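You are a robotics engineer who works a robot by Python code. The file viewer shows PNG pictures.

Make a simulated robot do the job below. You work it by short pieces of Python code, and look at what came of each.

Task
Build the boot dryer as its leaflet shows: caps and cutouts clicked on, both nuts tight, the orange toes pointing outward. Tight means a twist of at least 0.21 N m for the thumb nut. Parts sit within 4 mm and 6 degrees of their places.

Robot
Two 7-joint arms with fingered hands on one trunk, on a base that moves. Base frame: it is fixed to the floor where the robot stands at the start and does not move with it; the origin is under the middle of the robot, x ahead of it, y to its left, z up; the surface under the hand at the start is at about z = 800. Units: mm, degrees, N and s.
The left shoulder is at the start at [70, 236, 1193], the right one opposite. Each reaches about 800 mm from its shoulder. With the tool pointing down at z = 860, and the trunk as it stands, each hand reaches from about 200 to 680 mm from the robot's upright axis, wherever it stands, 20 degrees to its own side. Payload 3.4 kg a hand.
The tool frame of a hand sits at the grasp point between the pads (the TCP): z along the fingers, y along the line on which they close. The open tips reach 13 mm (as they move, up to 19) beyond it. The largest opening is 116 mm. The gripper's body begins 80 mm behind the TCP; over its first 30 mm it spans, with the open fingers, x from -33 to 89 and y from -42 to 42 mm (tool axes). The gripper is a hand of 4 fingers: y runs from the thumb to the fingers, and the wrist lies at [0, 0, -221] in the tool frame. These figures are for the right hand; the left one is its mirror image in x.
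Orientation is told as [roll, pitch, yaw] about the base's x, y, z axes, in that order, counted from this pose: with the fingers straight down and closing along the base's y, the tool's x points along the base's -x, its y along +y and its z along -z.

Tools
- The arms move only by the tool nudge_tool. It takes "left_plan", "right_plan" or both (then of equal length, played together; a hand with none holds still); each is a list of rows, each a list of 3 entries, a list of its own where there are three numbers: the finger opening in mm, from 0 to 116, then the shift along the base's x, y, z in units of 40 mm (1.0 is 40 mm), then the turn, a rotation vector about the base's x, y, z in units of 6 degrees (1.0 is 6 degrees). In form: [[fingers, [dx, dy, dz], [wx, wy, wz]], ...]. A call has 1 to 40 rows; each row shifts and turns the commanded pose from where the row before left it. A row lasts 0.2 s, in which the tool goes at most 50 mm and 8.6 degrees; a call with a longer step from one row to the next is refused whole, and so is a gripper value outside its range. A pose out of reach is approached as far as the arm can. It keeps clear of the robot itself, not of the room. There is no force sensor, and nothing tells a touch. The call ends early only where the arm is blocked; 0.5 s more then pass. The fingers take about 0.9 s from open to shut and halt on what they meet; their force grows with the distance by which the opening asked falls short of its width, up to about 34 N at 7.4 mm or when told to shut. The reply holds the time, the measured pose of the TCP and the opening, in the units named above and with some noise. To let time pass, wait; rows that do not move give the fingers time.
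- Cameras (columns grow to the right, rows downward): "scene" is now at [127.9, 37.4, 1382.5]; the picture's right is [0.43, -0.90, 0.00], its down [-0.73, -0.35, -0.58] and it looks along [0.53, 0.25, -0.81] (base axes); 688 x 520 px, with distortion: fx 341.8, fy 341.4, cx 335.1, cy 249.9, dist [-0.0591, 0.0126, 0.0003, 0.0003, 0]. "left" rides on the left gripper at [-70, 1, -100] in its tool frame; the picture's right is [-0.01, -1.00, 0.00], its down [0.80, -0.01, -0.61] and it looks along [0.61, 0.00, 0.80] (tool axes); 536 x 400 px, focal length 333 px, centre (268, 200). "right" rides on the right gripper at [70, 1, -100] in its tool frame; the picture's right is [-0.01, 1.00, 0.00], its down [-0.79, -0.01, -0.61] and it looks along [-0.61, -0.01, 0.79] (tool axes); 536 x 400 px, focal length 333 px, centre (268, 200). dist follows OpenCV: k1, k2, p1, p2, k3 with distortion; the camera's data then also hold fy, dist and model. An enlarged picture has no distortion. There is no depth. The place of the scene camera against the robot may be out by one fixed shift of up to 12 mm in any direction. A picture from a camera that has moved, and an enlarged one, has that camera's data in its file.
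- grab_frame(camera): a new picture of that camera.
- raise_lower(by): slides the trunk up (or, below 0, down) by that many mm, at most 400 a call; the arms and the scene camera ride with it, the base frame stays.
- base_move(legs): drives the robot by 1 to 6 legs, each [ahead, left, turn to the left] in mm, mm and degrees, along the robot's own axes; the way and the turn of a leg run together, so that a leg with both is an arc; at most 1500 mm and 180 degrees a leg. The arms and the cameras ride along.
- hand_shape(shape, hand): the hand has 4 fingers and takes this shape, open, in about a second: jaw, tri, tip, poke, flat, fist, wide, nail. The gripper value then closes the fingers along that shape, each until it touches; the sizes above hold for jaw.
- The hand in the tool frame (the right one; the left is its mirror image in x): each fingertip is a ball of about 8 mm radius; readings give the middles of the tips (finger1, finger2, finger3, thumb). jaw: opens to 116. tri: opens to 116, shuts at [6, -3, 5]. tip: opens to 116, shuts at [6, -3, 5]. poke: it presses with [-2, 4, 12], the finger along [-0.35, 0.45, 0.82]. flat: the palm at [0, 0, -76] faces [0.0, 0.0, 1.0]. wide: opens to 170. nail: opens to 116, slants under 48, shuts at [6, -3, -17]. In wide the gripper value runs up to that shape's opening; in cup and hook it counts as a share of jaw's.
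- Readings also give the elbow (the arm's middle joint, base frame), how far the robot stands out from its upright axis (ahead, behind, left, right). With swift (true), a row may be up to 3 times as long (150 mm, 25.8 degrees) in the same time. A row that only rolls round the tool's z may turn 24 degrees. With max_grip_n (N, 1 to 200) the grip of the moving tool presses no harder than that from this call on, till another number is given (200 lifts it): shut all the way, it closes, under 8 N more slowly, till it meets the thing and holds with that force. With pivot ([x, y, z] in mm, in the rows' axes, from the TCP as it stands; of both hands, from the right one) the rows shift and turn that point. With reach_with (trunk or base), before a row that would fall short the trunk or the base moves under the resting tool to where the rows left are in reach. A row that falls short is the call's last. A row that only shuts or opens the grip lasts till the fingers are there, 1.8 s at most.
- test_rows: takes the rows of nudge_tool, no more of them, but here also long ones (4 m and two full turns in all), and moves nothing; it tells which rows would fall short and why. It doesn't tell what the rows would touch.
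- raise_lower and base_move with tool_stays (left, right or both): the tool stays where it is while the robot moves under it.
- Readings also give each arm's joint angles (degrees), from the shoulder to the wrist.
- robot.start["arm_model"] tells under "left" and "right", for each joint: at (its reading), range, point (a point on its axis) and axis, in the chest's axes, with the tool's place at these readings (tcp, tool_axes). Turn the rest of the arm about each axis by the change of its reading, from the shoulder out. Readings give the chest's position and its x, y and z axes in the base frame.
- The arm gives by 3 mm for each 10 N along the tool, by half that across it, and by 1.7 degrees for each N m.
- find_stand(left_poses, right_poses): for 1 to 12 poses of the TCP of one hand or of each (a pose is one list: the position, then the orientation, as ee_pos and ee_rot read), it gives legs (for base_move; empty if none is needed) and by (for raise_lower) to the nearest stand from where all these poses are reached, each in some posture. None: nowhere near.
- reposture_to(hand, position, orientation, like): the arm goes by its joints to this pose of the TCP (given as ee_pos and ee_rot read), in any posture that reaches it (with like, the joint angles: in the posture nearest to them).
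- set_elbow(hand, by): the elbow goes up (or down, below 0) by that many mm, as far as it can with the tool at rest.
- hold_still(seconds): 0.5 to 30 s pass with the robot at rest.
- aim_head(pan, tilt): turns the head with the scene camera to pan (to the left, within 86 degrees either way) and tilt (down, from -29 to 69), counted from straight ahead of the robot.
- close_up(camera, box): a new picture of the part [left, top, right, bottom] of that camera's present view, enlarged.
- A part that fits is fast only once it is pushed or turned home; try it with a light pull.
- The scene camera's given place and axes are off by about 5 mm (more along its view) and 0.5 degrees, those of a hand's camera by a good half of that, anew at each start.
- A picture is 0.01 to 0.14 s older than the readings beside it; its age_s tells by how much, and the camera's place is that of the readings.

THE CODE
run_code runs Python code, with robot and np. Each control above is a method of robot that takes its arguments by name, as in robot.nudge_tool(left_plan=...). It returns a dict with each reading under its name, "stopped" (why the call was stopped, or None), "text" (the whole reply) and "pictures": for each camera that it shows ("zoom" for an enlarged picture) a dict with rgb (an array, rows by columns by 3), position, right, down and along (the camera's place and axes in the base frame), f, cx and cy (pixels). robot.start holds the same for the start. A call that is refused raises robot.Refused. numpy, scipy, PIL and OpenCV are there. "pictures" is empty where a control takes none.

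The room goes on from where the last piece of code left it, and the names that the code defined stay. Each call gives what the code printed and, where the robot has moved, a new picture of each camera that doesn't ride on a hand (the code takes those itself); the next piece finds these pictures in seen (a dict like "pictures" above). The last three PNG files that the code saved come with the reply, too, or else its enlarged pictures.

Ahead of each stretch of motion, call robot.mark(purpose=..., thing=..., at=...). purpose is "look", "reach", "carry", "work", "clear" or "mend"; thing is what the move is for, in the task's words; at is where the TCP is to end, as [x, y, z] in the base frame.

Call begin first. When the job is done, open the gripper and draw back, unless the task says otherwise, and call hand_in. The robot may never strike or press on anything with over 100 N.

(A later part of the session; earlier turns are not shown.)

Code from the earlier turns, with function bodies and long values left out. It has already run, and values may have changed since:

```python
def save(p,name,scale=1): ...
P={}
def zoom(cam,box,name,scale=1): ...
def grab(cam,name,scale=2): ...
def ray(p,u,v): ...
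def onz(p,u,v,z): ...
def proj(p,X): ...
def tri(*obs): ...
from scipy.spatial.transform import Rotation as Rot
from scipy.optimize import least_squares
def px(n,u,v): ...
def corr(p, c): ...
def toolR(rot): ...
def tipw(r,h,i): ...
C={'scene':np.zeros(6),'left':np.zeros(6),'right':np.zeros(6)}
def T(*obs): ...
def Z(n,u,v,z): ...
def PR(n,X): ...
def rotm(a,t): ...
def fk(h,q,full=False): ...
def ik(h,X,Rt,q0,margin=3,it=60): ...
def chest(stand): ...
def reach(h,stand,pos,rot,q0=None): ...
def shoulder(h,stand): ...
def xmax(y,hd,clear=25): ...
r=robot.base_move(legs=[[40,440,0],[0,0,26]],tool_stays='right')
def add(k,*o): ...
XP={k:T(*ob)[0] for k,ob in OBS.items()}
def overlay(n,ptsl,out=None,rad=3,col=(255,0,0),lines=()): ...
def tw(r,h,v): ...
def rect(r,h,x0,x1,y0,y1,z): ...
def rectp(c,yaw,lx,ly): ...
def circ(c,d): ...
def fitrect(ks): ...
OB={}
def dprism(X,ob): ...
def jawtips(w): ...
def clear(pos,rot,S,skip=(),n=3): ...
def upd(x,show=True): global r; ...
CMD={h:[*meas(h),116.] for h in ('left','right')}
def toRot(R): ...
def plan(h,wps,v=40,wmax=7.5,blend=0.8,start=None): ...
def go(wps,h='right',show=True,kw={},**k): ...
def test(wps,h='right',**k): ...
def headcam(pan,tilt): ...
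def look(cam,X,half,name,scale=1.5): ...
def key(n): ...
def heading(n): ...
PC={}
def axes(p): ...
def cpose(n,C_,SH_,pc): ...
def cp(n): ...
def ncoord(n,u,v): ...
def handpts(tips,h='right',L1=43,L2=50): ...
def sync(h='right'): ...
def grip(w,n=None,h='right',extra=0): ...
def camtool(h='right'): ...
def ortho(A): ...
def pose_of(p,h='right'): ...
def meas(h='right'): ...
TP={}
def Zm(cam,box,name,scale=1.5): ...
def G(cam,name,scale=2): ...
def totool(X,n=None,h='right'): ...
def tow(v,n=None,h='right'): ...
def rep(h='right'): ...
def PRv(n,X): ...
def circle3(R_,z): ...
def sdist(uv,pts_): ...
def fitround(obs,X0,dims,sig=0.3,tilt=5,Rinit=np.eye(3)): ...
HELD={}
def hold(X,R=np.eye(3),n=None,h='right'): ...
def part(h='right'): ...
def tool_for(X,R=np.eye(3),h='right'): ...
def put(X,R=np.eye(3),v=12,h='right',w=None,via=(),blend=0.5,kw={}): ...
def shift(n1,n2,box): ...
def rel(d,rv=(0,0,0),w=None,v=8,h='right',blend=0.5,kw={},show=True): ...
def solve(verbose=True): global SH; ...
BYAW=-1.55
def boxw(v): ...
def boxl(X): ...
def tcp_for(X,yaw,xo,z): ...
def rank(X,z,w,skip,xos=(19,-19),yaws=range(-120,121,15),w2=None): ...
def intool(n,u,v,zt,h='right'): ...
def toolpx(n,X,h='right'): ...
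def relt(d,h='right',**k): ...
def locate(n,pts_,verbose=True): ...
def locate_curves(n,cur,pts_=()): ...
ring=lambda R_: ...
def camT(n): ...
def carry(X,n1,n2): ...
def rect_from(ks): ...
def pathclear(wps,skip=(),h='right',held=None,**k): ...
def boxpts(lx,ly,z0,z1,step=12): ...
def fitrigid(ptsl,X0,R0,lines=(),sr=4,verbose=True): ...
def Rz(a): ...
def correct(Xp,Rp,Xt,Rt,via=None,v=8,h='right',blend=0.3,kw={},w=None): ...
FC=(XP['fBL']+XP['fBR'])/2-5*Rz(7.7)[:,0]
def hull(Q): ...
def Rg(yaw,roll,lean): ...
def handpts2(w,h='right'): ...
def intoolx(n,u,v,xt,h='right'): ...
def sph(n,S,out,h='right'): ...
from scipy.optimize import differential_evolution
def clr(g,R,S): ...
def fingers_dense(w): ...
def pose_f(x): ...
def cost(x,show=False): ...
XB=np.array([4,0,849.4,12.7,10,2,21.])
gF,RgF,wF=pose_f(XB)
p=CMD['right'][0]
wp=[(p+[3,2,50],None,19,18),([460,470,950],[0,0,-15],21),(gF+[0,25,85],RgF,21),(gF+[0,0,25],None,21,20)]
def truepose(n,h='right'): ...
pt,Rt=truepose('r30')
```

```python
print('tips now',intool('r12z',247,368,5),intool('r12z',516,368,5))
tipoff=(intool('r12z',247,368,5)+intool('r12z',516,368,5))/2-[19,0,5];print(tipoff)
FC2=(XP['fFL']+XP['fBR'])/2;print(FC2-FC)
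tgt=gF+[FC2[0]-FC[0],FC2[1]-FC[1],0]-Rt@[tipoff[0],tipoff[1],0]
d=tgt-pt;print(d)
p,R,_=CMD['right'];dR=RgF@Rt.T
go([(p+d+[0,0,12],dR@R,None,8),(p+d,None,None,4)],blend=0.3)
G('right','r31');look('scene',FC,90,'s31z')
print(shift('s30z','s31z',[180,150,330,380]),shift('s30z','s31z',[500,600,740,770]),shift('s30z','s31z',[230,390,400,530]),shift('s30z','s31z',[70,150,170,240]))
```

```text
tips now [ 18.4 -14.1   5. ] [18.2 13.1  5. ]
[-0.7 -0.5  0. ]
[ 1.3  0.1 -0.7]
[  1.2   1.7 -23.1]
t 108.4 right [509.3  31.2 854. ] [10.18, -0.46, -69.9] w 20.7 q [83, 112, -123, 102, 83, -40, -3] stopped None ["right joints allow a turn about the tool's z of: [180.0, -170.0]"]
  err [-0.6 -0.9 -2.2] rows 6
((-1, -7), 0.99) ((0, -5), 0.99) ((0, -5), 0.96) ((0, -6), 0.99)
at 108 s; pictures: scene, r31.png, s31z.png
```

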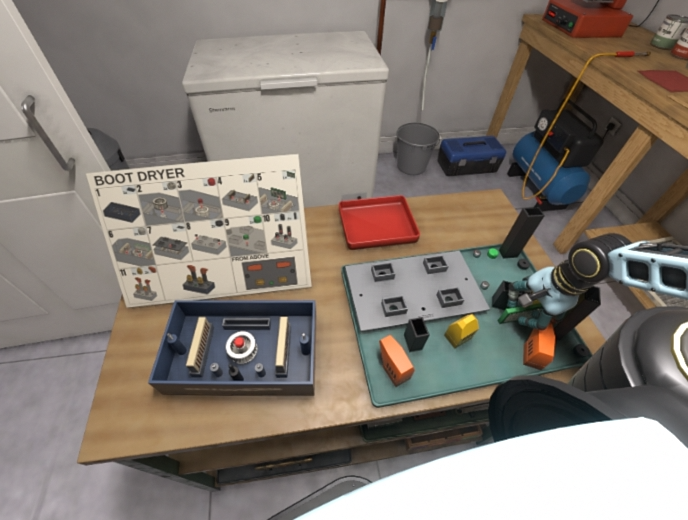

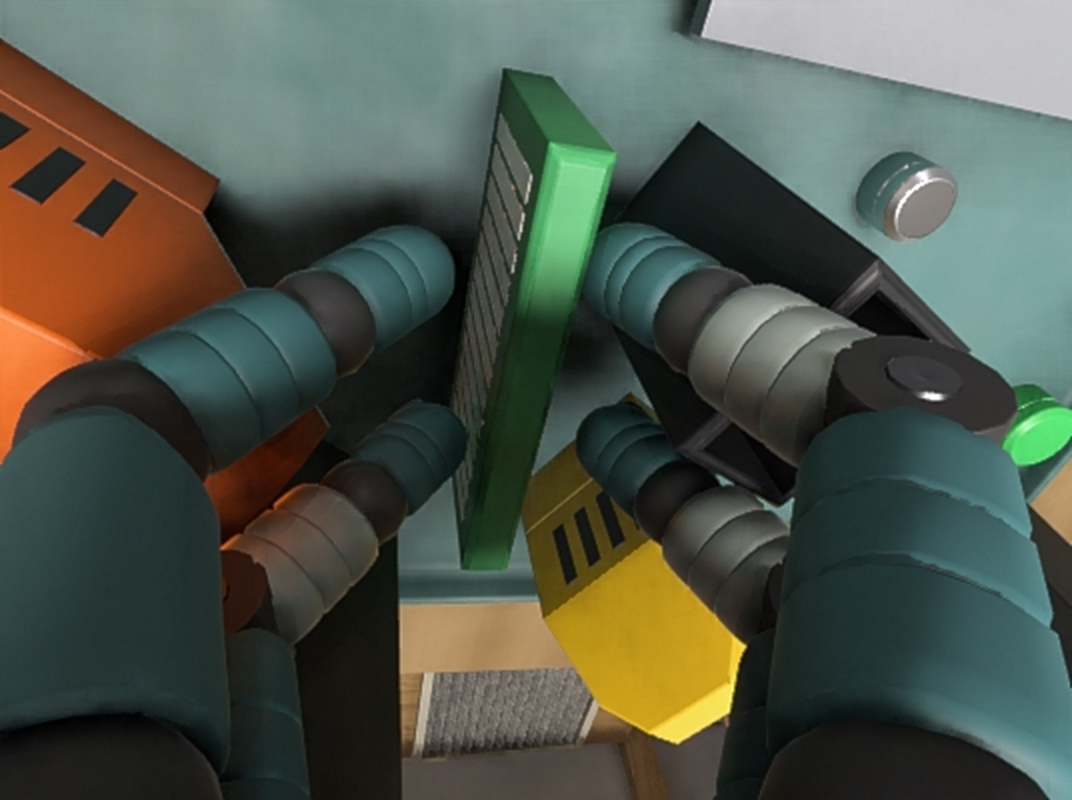

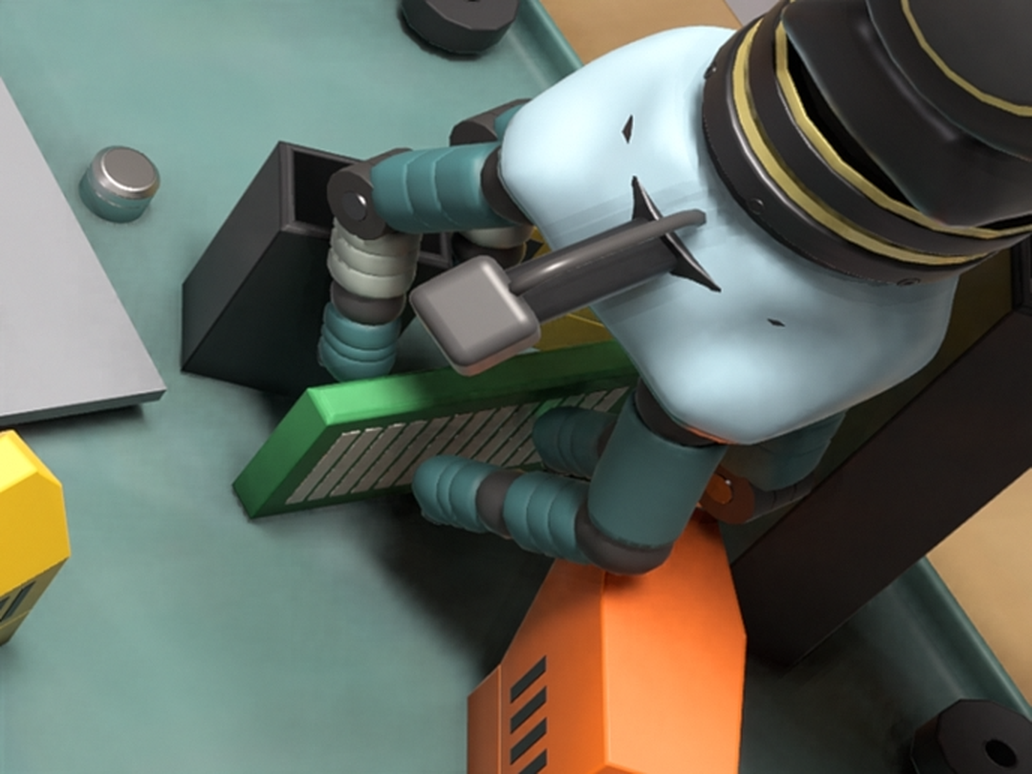

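```python
upd(robot.nudge_tool(right_plan=[[w,[0,0,0],[0,0,0]] for w in (17,13,9,3)],max_grip_n=14),False);CMD['right'][2]=3;rep();print(r['right_fingertips'])
G('right','r32');look('scene',FC,90,'s32z')
```

```text
t 109.8 right [509.4  31.2 853.9] [10.19, -0.46, -69.88] w 15.7 q [83, 112, -123, 102, 83, -40, -3] stopped None ["right joints allow a turn about the tool's z of: [180.0, -170.0]"]
[[19.6, 9.1, 1.9], [-19.5, 11.1, 2.6], [-20.0, -10.3, 2.5], [17.4, -11.8, 2.3]]
at 110 s; pictures: scene, r32.png, s32z.png
```

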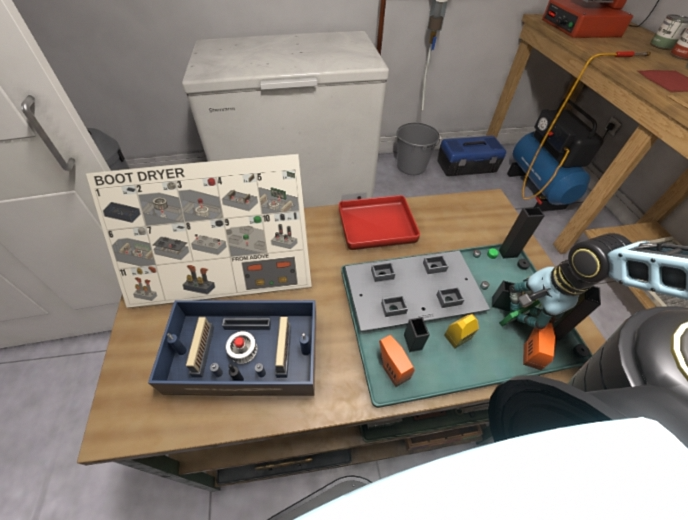

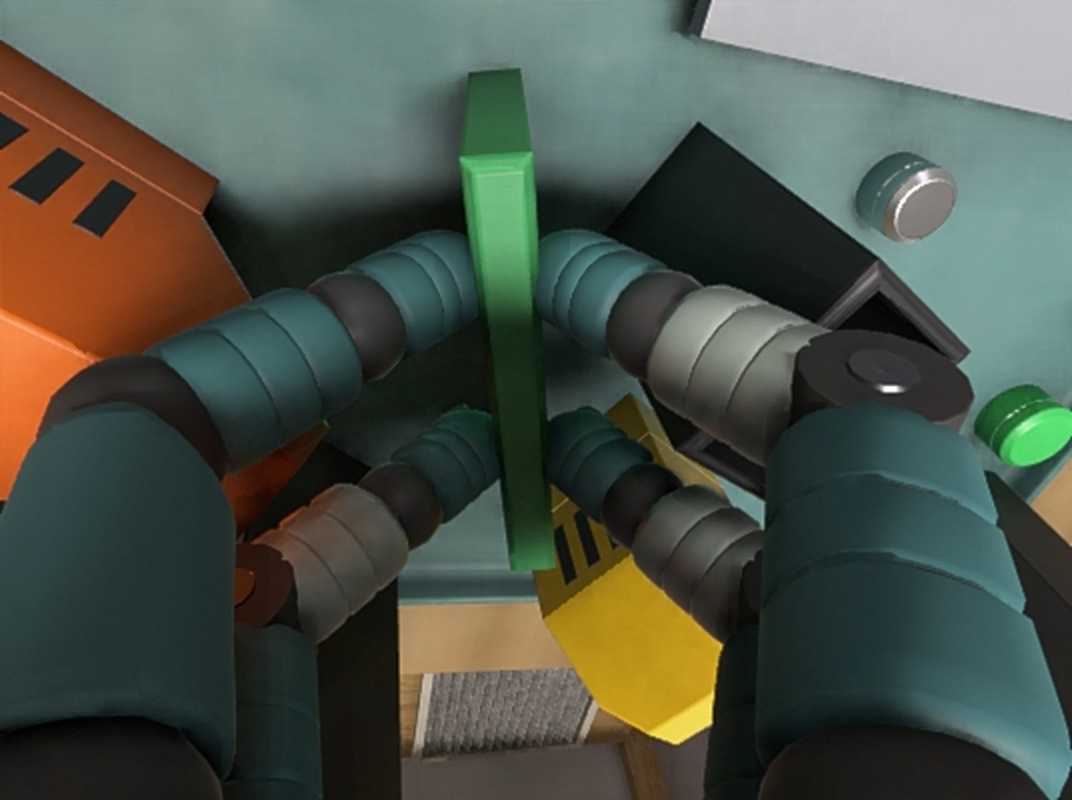

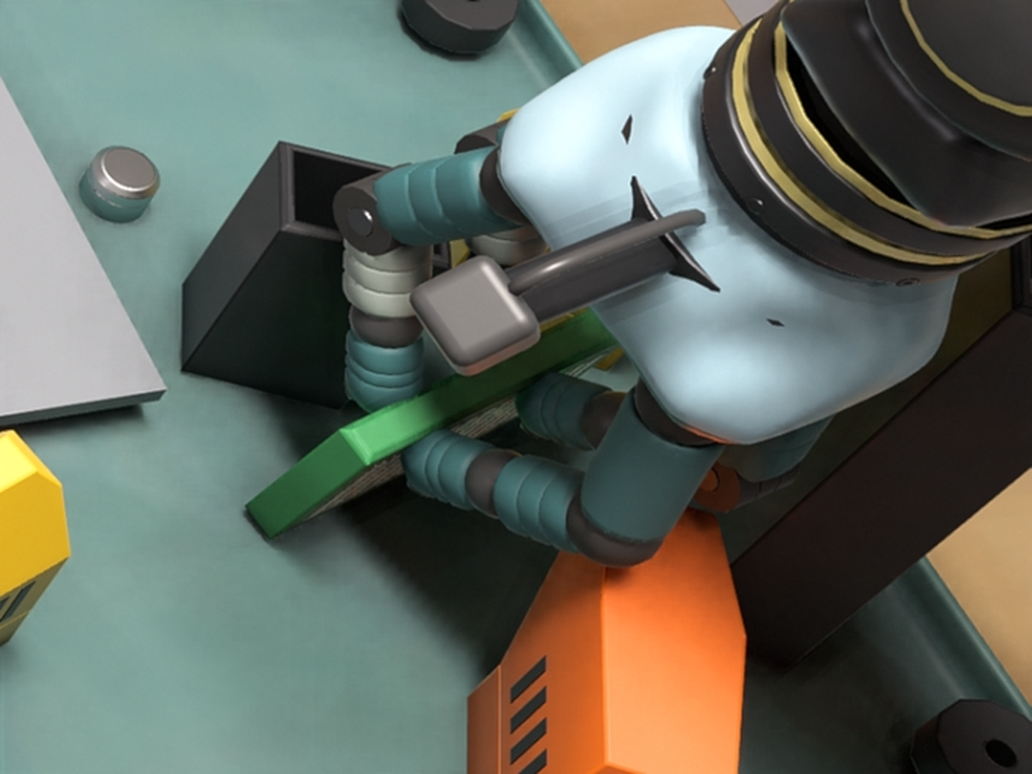

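```python
pl_=[('r32',(-5,45,-1),(459,157)),('r32',(5,45,-1),(532,150)),('r32',(-5,45,-50),(469,72)),('r32',(5,45,-50),(520,69)),('r32',(-5,-45,-1),(510,570)),('r32',(5,-45,-1),(555,569)),
('s32z',(5,45,-1),(340,430)),('s32z',(-5,45,-1),(366,463)),('s32z',(5,45,-50),(246,507)),('s32z',(-5,45,-50),(272,539))]
locate('r32',[('r32','sh1FL0',698,121),('r32','sh1FL',878,258),('r32','lidFR',701,36),('r32','cut2',922,205),('r32','green',1037,433)])
Xq,Rq=fitrigid(pl_,np.array([511,27,856.]),Rz(22),sr=20)
pt,Rt=truepose('r32');HELD['right']=(Rt.T@(Xq-pt),Rt.T@Rq);print(HELD['right'][0],np.degrees(Rot.from_matrix(toolR([0,0,-90]).T@np.eye(3)@HELD['right'][1].T).as_rotvec()))
del OB['filt']
for zt in (863.5,868,872,875,878):
    g,R=tool_for(boxw([56,0,zt]),Rz(BYAW));print(zt,toRot(R),clear(g,toRot(R),handpts(jawtips(6))),clear(g,toRot(R),handpts(jawtips(14))))
```

```text
cam r32 [0.29, 0.04, 0.02, -0.06, -0.09, 0.1] res [-1.3, -0.1, 0.2, -0.7, 1.0, 0.3, 0.5, 0.3, -1.1, 0.8]
pos [510.02, 25.55, 857.49] rot vs nominal [2.81, -6.65, 0.81] sd [0.18, 0.18, 0.41, 0.24, 0.27, 0.18] res [1, -2, 1, 0, 0, 0, 0, 0, 0, 0, 0, -2, 1, 0, 3, 3, 1, -2, 0, 1]
[-5.4 -0.8 -3.6] [-3.  -1.   2.7]
863.5 [  3.   -0.9 -94.3] [(-5.9, 'wallB'), (13.0, 'slotF'), (13.3, 'fan')] [(-9.3, 'wallB'), (9.9, 'fan'), (13.2, 'slotF')]
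868 [  3.   -0.9 -94.3] [(-4.3, 'wallB'), (15.7, 'fan'), (17.5, 'slotF')] [(-5.5, 'wallB'), (12.4, 'fan'), (17.6, 'slotF')]
872 [  3.   -0.9 -94.3] [(-1.6, 'wallB'), (18.1, 'fan'), (21.5, 'slotF')] [(-5.4, 'wallB'), (15.1, 'fan'), (21.3, 'redon')]
875 [  3.   -0.9 -94.3] [(-1.0, 'wallB'), (20.2, 'fan'), (24.5, 'slotF')] [(-4.0, 'wallB'), (17.4, 'fan'), (22.9, 'redon')]
878 [  3.   -0.9 -94.3] [(0.6, 'wallB'), (22.4, 'fan'), (27.5, 'redon')] [(-1.4, 'wallB'), (19.8, 'fan'), (24.7, 'redon')]
at 110 s; pictures: none, as the robot has not moved
```

```python
def fpose(depth,tilt):
    R=Rz(BYAW)@rotm([0,1,0],np.radians(-tilt));mid=boxw([56.1,0,833.3-depth/2]);return mid+R@[0,0,50-depth/2],R
for tilt in (4,6):
  for depth in (8,11,14,17):
    X,R_=fpose(depth,tilt);g,R=tool_for(X,R_);print(tilt,depth,'play',round(2-depth*np.tan(np.radians(tilt)),1),clear(g,toRot(R),handpts(jawtips(6)),n=2),clear(g,toRot(R),handpts(jawtips(13)),n=2))
held=np.array([[*(HELD['right'][0]+HELD['right'][1]@q[:3]),0] for q in boxpts(10,90,0,-50)])
X,R_=fpose(-20,5);g,R=tool_for(X,R_);p=CMD['right'][0]
wp=[(p+[-2,0,40],None,None,14),(p+[-2,15,100],None,None,30),([495,400,960],R,None),(g+[0,-10,45],None,None),(g,None,None,15)]
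print(pathclear(wp,skip=('floor',),held=held),g);test(wp)
```

```text
4 8 play 1.4 [(2.4, 'wallB'), (18.2, 'fan')] [(-0.2, 'wallB'), (15.7, 'fan')]
4 11 play 1.2 [(1.4, 'wallB'), (16.1, 'fan')] [(-1.7, 'wallB'), (13.4, 'fan')]
4 14 play 1.0 [(-0.1, 'wallB'), (14.2, 'fan')] [(-2.1, 'wallB'), (11.3, 'fan')]
4 17 play 0.8 [(-1.9, 'wallB'), (12.6, 'fan')] [(-4.0, 'wallB'), (9.5, 'fan')]
6 8 play 1.2 [(4.0, 'wallB'), (17.0, 'fan')] [(1.4, 'wallB'), (14.5, 'fan')]
6 11 play 0.8 [(3.0, 'wallB'), (14.9, 'fan')] [(-0.0, 'wallB'), (12.2, 'fan')]
6 14 play 0.5 [(1.7, 'wallB'), (13.0, 'fan')] [(-0.6, 'wallB'), (10.1, 'fan')]
6 17 play 0.2 [(-0.1, 'wallB'), (11.4, 'fan')] [(-2.3, 'wallB'), (8.3, 'fan')]
(3.5, 'sh1', 0) [506.2 618.4 899.6]
26 every row is in reach
right fingertips at the last pose, as now bent (base frame): [[517.0, 636.0, 897.0], [517.0, 597.0, 896.0], [496.0, 599.0, 893.0], [496.0, 636.0, 894.0]]
at 110 s; pictures: scene
```

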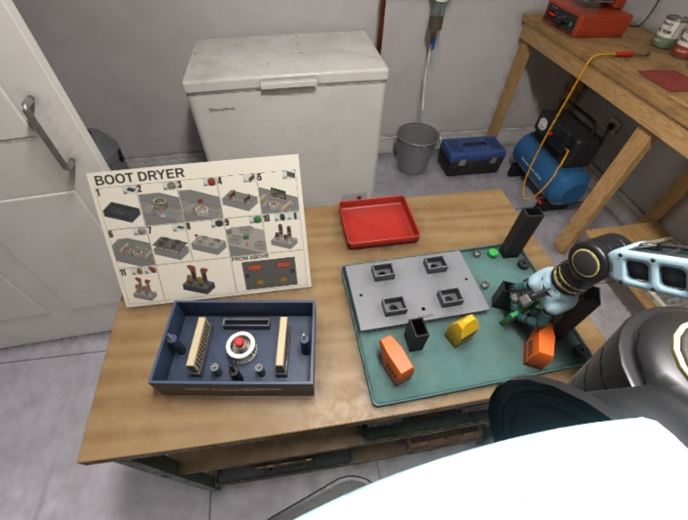

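```python
X,R_=fpose(-20,6);g,R=tool_for(X,R_)
wp=[(p+[-1.5,1,40],None,None,12),(p+[-2,18,100],None,None,28),([495,400,960],R,None),(g+[0,-10,45],None,None),(g,None,None,15)]
robot.mark(purpose='carry',thing='filter',at=list(tool_for(*fpose(12,6))[0]))
go(wp)
G('right','r33');look('scene',boxw([45,0,865]),85,'s33z');Zm('right',[170,0,370,150],'r33z')
```

```text
t 116.1 right [505.3 617.2 899.3] [9.22, -0.3, -94.06] w 15.2 q [77, 13, -102, 80, 70, -75, 100] stopped None ["right joints allow a turn about the tool's z of: [110.0, -270.0]"]
  err [ 0.1 -1.2 -0.2] rows 26
at 116 s; pictures: scene, r33.png, s33z.png, r33z.png
```

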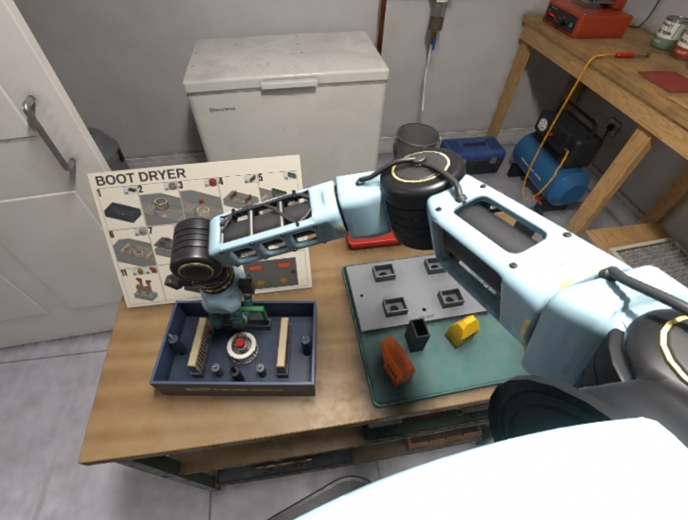

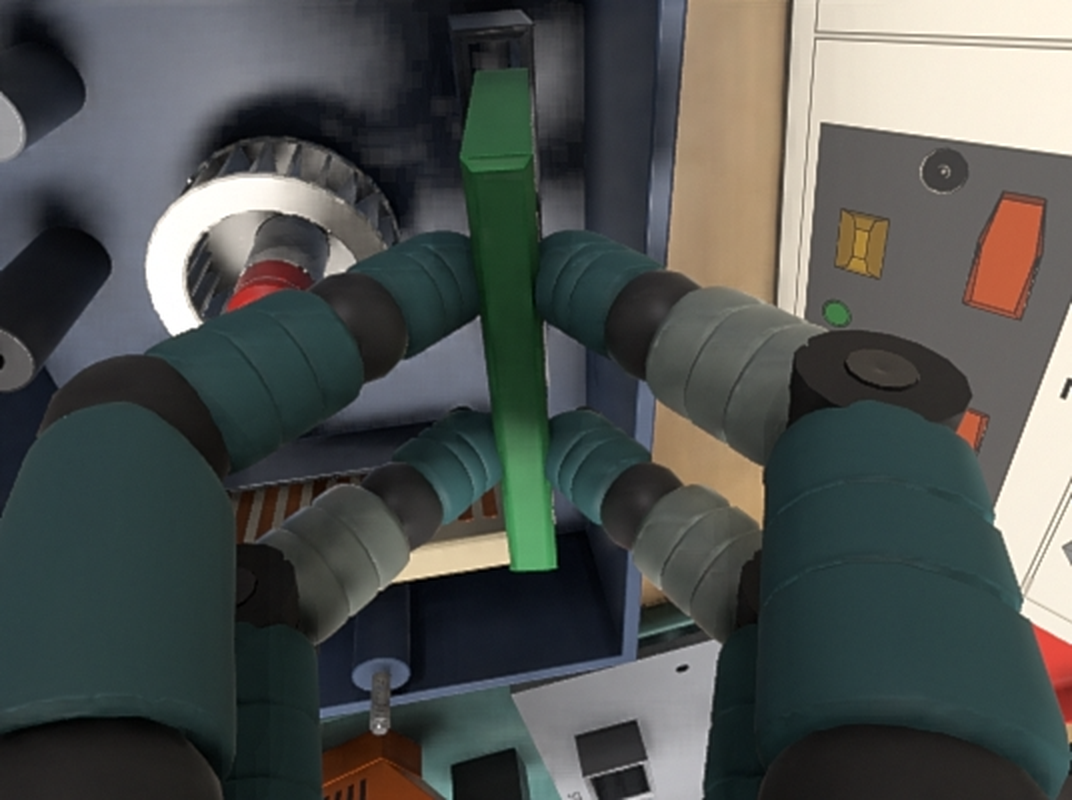

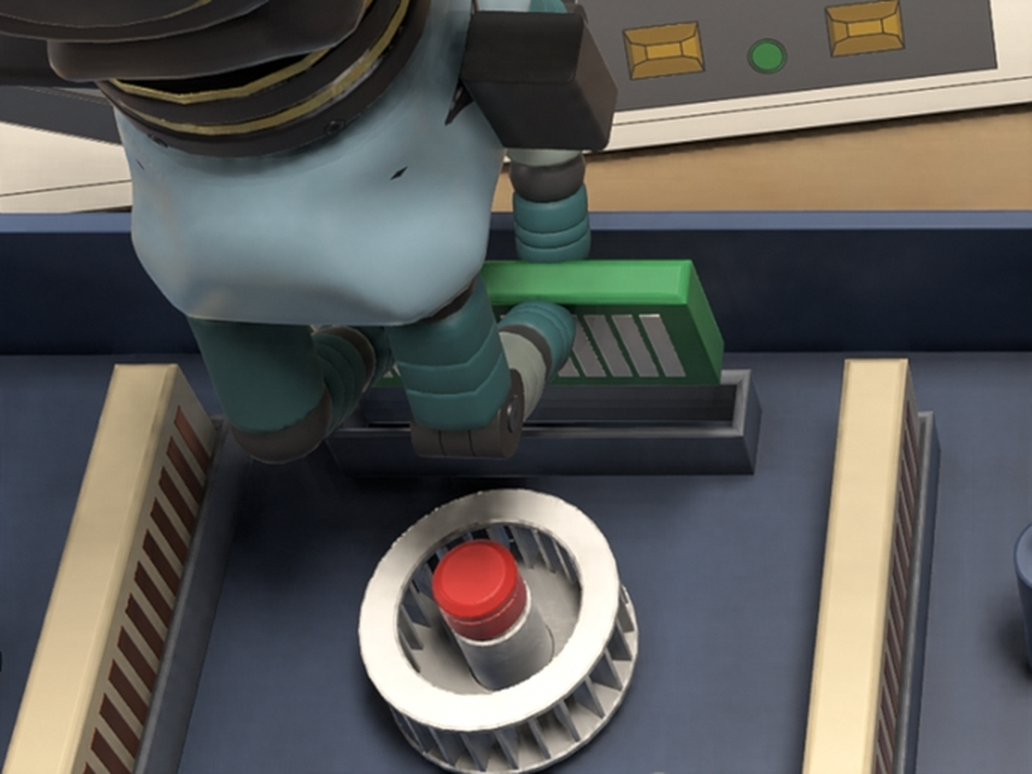

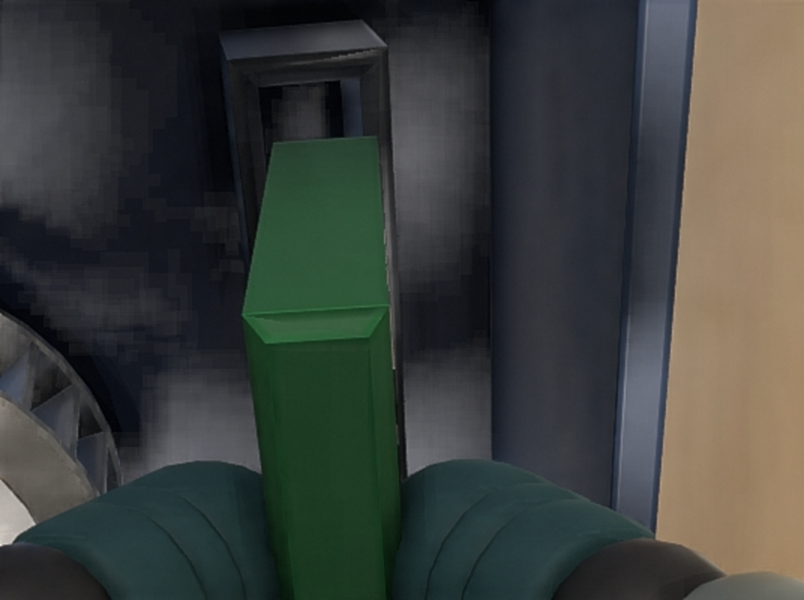

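```python
for k,(u,v) in {'slotF_FL':(229,59),'slotF_BL':(388,46)}.items(): add(k,('r33z',u,v))
for k,(u,v) in {'studR':(379,725),'postR':(381,674),'boxBR':(637,659)}.items(): add(k,('r33',u,v))
for k,(u,v) in {'slotF_FR':(744,435),'slotF_BR':(751,370),'redon':(475,576),'slotR_BR':(933,411),'q1':(692,261),'q2':(688,304)}.items(): add(k,('s33z',u,v))
add('q1',('r33',557,569));add('q2',('r33',511,570))
solve();print(PC[key('r33')],PC[key('s33z')],[(k,boxl(XP[k])) for k in ('slotF_FL','slotF_BL','slotF_FR','slotF_BR','q1','q2')])
pl_=[('r33z',(-5,45,-1),(243,316)),('r33z',(5,45,-1),(389,305)),('r33z',(-5,45,-50),(273,143)),('r33z',(5,45,-50),(377,137)),('r33',(-5,-45,-1),(511,570)),('r33',(5,-45,-1),(557,569)),
('s33z',(5,-45,-1),(692,261)),('s33z',(-5,-45,-1),(688,304)),('s33z',(5,-45,-50),(724,346)),('s33z',(-5,-45,-50),(721,384))]
Xq,Rq=fitrigid(pl_,X,R_,sr=10);print(boxl(Xq+Rq@[0,45,-50]),boxl(Xq+Rq@[0,-45,-50]))
SF=np.mean([boxl(XP[k]) for k in ('slotF_FL','slotF_BL','slotF_FR','slotF_BR')],0);print(SF)
```

```text
{'scene': [6.68, 4.54, -4.45, -0.18, 0.11, -0.26], 'left': [0.28, -0.1, 2.85, -0.04, -0.13, -0.16], 'right': [1.59, -0.74, 4.5, 0.22, 0.27, -0.19]} [-1.7 -3.4  0.8] 243.8
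outliers [('red', 'r11z', 3.4), ('t2BR', 'r0', 3.3), ('sBR_BL', 's_lid', 3.1), ('sBR_BR', 's2_tray2', 3.0), ('t2FL', 'r0', 2.8), ('sFR_FL', 's2_tray2', 2.8), ('cut1', 'r11', 2.7), ('boxBR', 'z2', 2.6)]
[-0.1 -0.1 -0.1  0.  -0.  -0.1] [ 0.1 -0.1  0.   0.   0.   0. ] [('slotF_FL', array([ 48.5,  48.6, 833.2])), ('slotF_BL', array([ 65.8,  48.9, 833. ])), ('slotF_FR', array([ 48.9, -48.7, 832.8])), ('slotF_BR', array([ 65.8, -48.5, 833.2])), ('q1', array([ 55.2, -46.6, 902.2])), ('q2', array([ 45.3, -46.7, 900.5]))]
pos [503.25, 611.72, 902.81] rot vs nominal [0.7, -1.71, 0.48] sd [0.11, 0.1, 0.28, 0.13, 0.15, 0.12] res [0, -1, 1, 1, 0, 0, -1, 0, 0, 0, -1, -2, 0, -1, -1, 0, 1, -3, 0, 1]
[ 56.   44.3 853.8] [ 56.8 -45.7 852.7]
[ 57.2   0.1 833.1]
at 116 s; pictures: none, as the robot has not moved
```

```python
NOM={'pinCR':(-45,-42),'pinCL':(-45,42),'pinS':(-58,0),'studR':(0,-126),'studL':(0,126),'shaft':(0,0),'postR':(0,-126),'slotR_FL':(-53.5,-71.4),'slotR_FR':(-53.5,-92.6),'slotR_BR':(53.5,-92.6),'slotR_BL':(53.5,-71.4),'slotL_FL':(-53.5,92.6),'slotL_FR':(-53.5,71.4),'slotL_BR':(53.5,71.4),'slotL_BL':(53.5,92.6),'slotF_FL':(47.4,48.6),'slotF_FR':(47.4,-48.6),'slotF_BR':(64.6,-48.6),'slotF_BL':(64.6,48.6)}
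BC=np.array([453.6,614.5,0])
def boxw(v): return BC+Rz(BYAW)@np.array(v,float)
def boxl(X): return Rz(-BYAW)@(np.array(X)-BC)
def refit_box():
    global BC,BYAW
    s=least_squares(lambda x:np.concatenate([x[:2]+Rz(x[2])[:2,:2]@np.array(v)-XP[k][:2] for k,v in NOM.items()]),[*BC[:2],BYAW])
    BC=np.array([*s.x[:2],0]);BYAW=float(s.x[2]);print('box',np.round(s.x,2).tolist(),'rms',round(float(np.std(s.fun)),2))
refit_box();print([(k,boxl(XP[k])) for k in ('slotF_FL','slotF_BL','slotF_FR','slotF_BR','pinCL','pinCR','pinS','studL','studR')])
def fpose(depth,tilt):
    R=Rz(BYAW)@rotm([0,1,0],np.radians(-tilt));mid=boxw([56.1,0,833.1-depth/2]);return mid+R@[0,0,50-depth/2],R
X6,R6=fpose(6,6)
correct(Xq,Rq,X6,R6,via=10,v=3.5)
look('scene',boxw([45,0,865]),85,'s34z');Zm('right',[170,0,370,150],'r34z');print(shift('r33z','r34z',[230,280,410,380]))
```

```text
box [454.85, 614.54, -1.47] rms 0.18
[('slotF_FL', array([ 47.3,  48.5, 833.2])), ('slotF_BL', array([ 64.6,  48.8, 833. ])), ('slotF_FR', array([ 47.6, -48.8, 832.8])), ('slotF_BR', array([ 64.4, -48.7, 833.2])), ('pinCL', array([-45. ,  42.2, 852.9])), ('pinCR', array([-44.8, -41.9, 852.6])), ('pinS', array([-57.6,   0. , 886.8])), ('studL', array([  0.4, 126.2, 888. ])), ('studR', array([   0.2, -125.7,  887.9]))]
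t 117.8 right [507.3 618.4 872.6] [7.46, -1.19, -94.63] w 15.1 q [74, 11, -102, 73, 71, -73, 98] stopped None ["right joints allow a turn about the tool's z of: [80.0, -270.0]"]
  err [-0.6 -1.5 -0.8] rows 7
((-1, 0), 0.85)
at 118 s; pictures: scene, s34z.png, r34z.png
```

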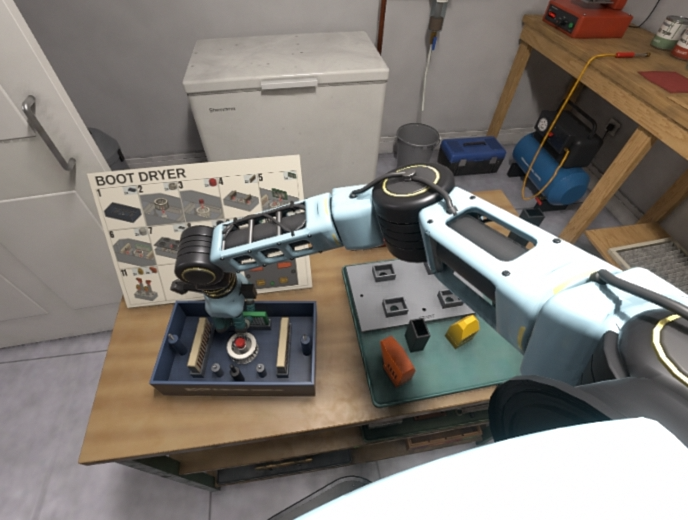

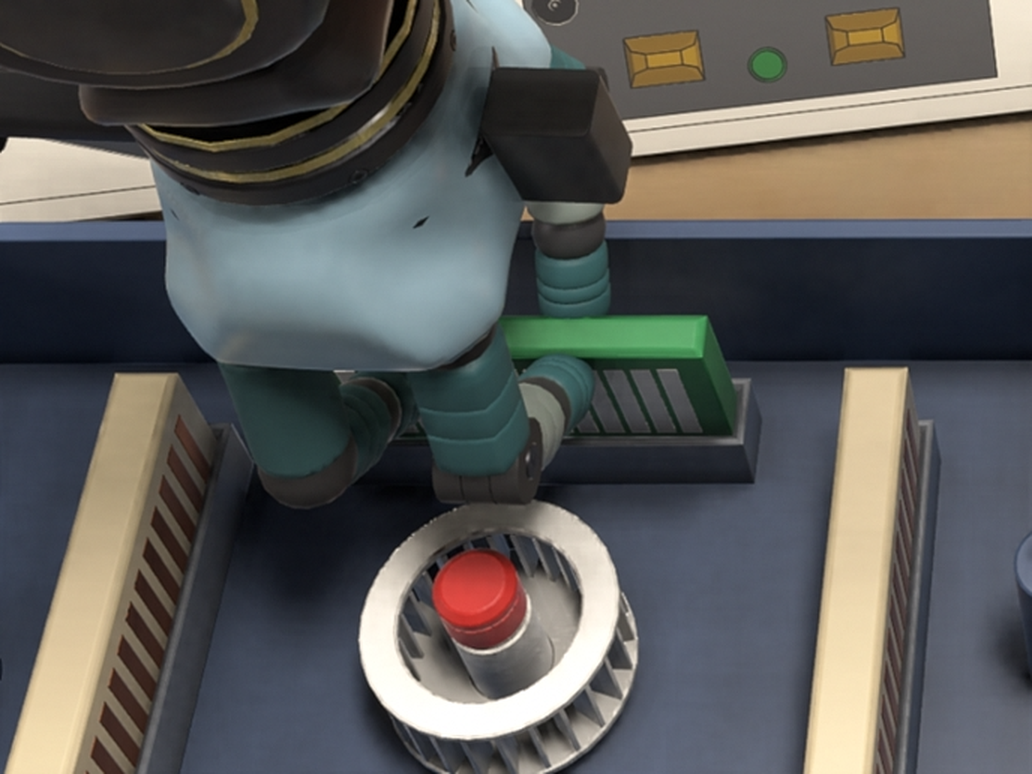

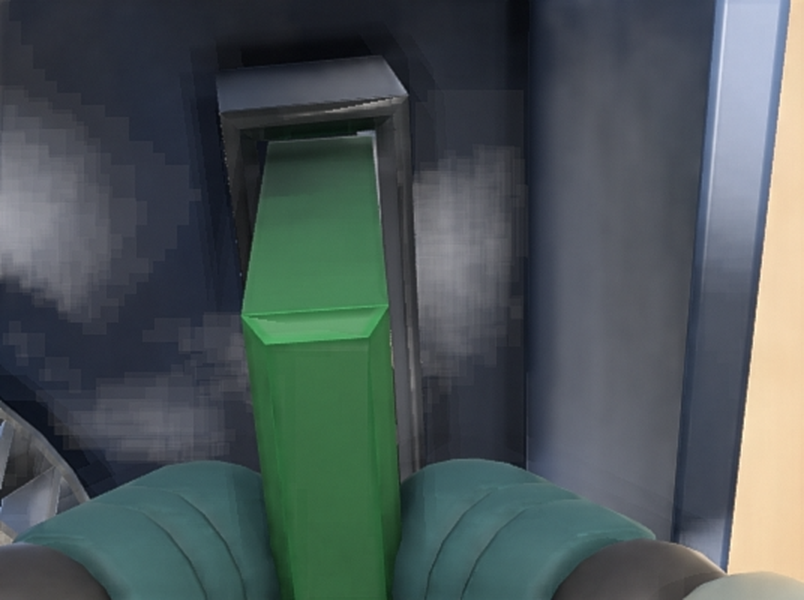

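```python
X12,R12=fpose(12,6)
rel(X12-X6+[0,0.7,0],v=3,blend=0.3)
robot.mark(purpose='clear',thing='filter',at=[500,618,930])
rel([-0.8,0,0],w=14,v=3,blend=0.2)
look('scene',boxw([45,0,865]),85,'s35z');G('right','r35')
```

```text
t 119.0 right [510.7 619.4 866.1] [7.38, -1.21, -94.61] w 15.1 q [73, 10, -102, 71, 71, -73, 97] stopped None ["right joints allow a turn about the tool's z of: [80.0, -270.0]"]
  err [ 2.5 -1.2 -1.3] rows 4
t 120.1 right [510.3 619.3 865.7] [7.47, -1.16, -94.65] w 14.5 q [73, 10, -102, 72, 71, -72, 97] stopped None ["right joints allow a turn about the tool's z of: [80.0, -270.0]"]
  err [ 2.9 -1.2 -1.7] rows 2
at 120 s; pictures: scene, s35z.png, r35.png
```

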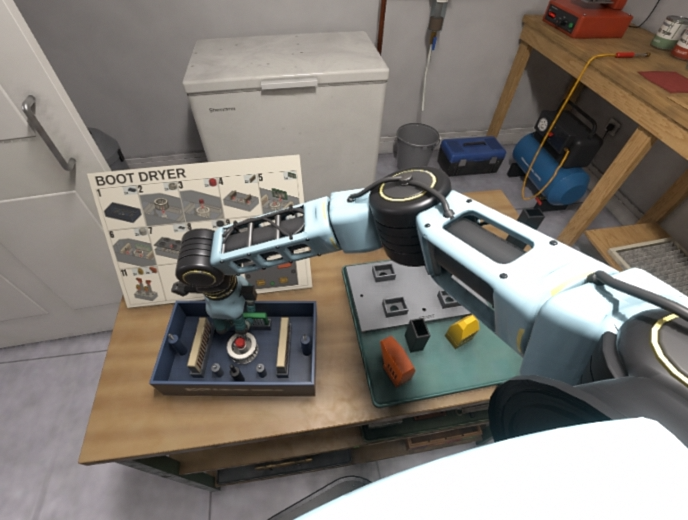

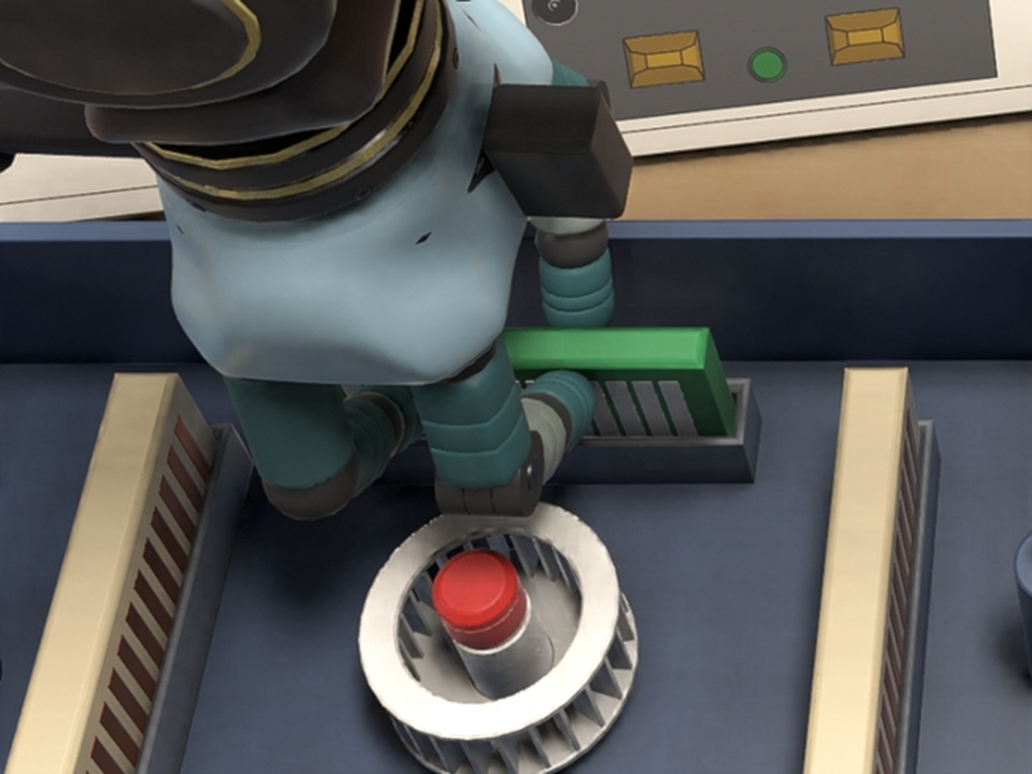

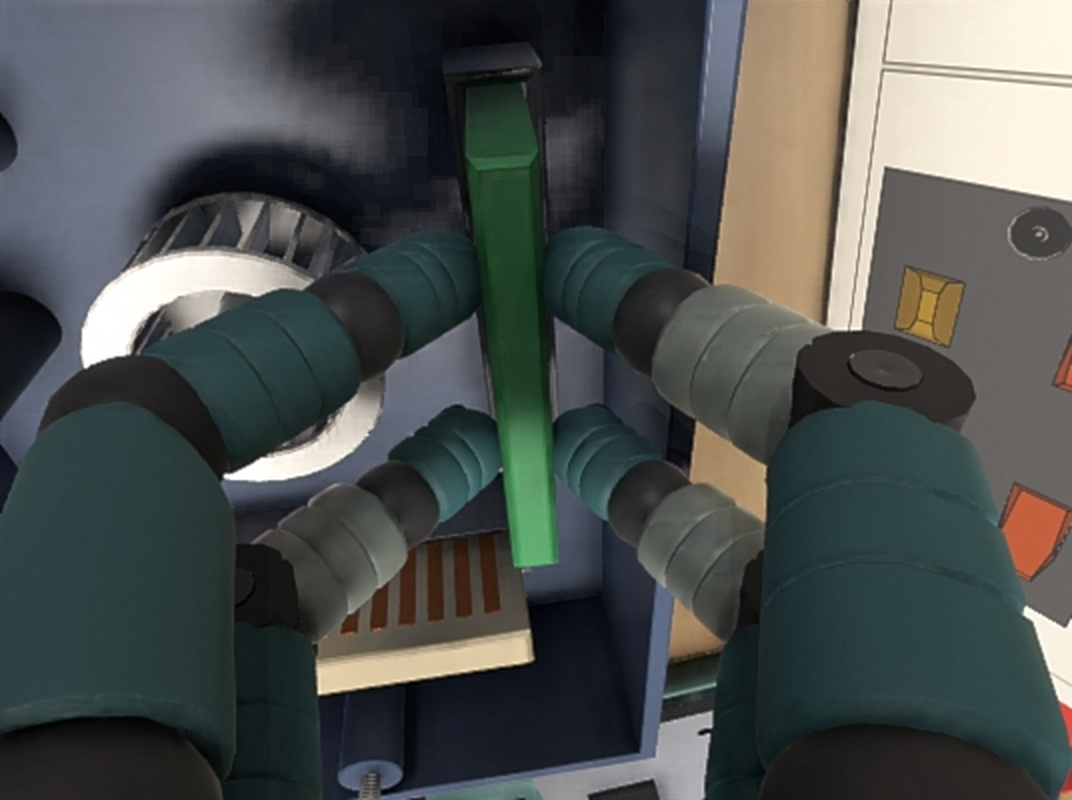

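```python
print(r['right_fingertips'])
rel([-1.5,0,1.0],w=21,v=2,blend=0.2);print(r['right_fingertips'])
look('scene',boxw([45,0,865]),85,'s36z');G('right','r36')
```

```text
[[19.4, 11.6, 3.1], [-19.1, 12.9, 3.7], [-19.3, -11.0, 2.3], [18.3, -12.4, 3.1]]
t 121.3 right [507.5 620.6 866.6] [7.53, -1.16, -94.7] w 22.3 q [73, 10, -102, 72, 70, -73, 97] stopped None ["right joints allow a turn about the tool's z of: [80.0, -270.0]"]
  err [ 1.6  0.1 -1.8] rows 2
[[19.5, 12.2, 1.8], [-19.0, 13.8, 1.9], [-18.5, -11.9, 1.6], [18.0, -14.1, 2.7]]
at 121 s; pictures: scene, s36z.png, r36.png
```

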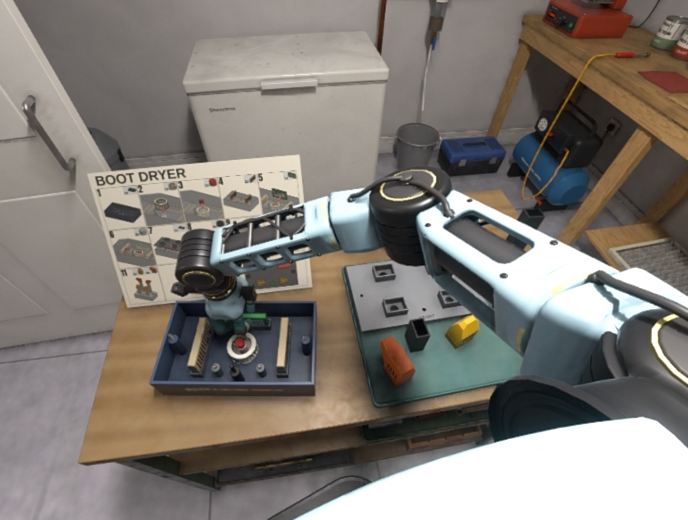

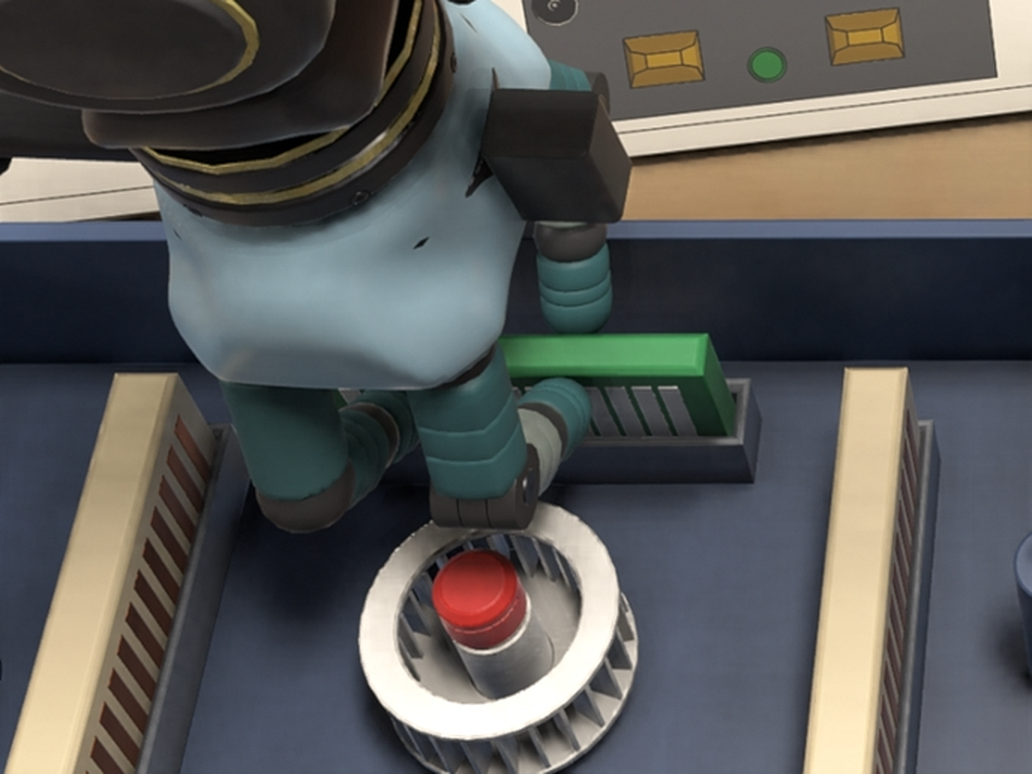

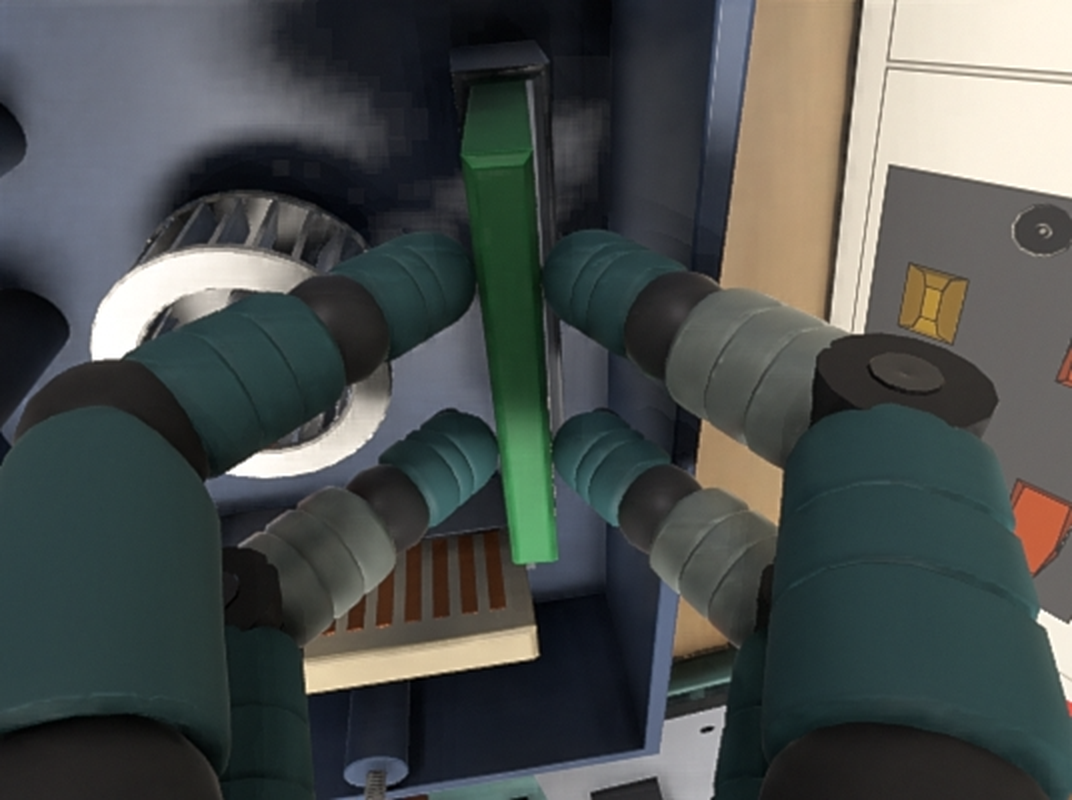

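```python
grip(21,extra=1)
look('scene',boxw([45,0,865]),85,'s37z');G('right','r37')
```

```text
t 121.9 right [507.4 620.7 866.6] [7.52, -1.17, -94.68] w 20.3 q [73, 10, -102, 72, 70, -73, 97] stopped None ["right joints allow a turn about the tool's z of: [80.0, -270.0]"]
  tips [[19.5, 12.2, 1.8], [-19.2, 14.1, 3.3], [-18.8, -11.4, 2.9], [18.0, -14.1, 2.7]]
at 122 s; pictures: scene, s37z.png, r37.png
```

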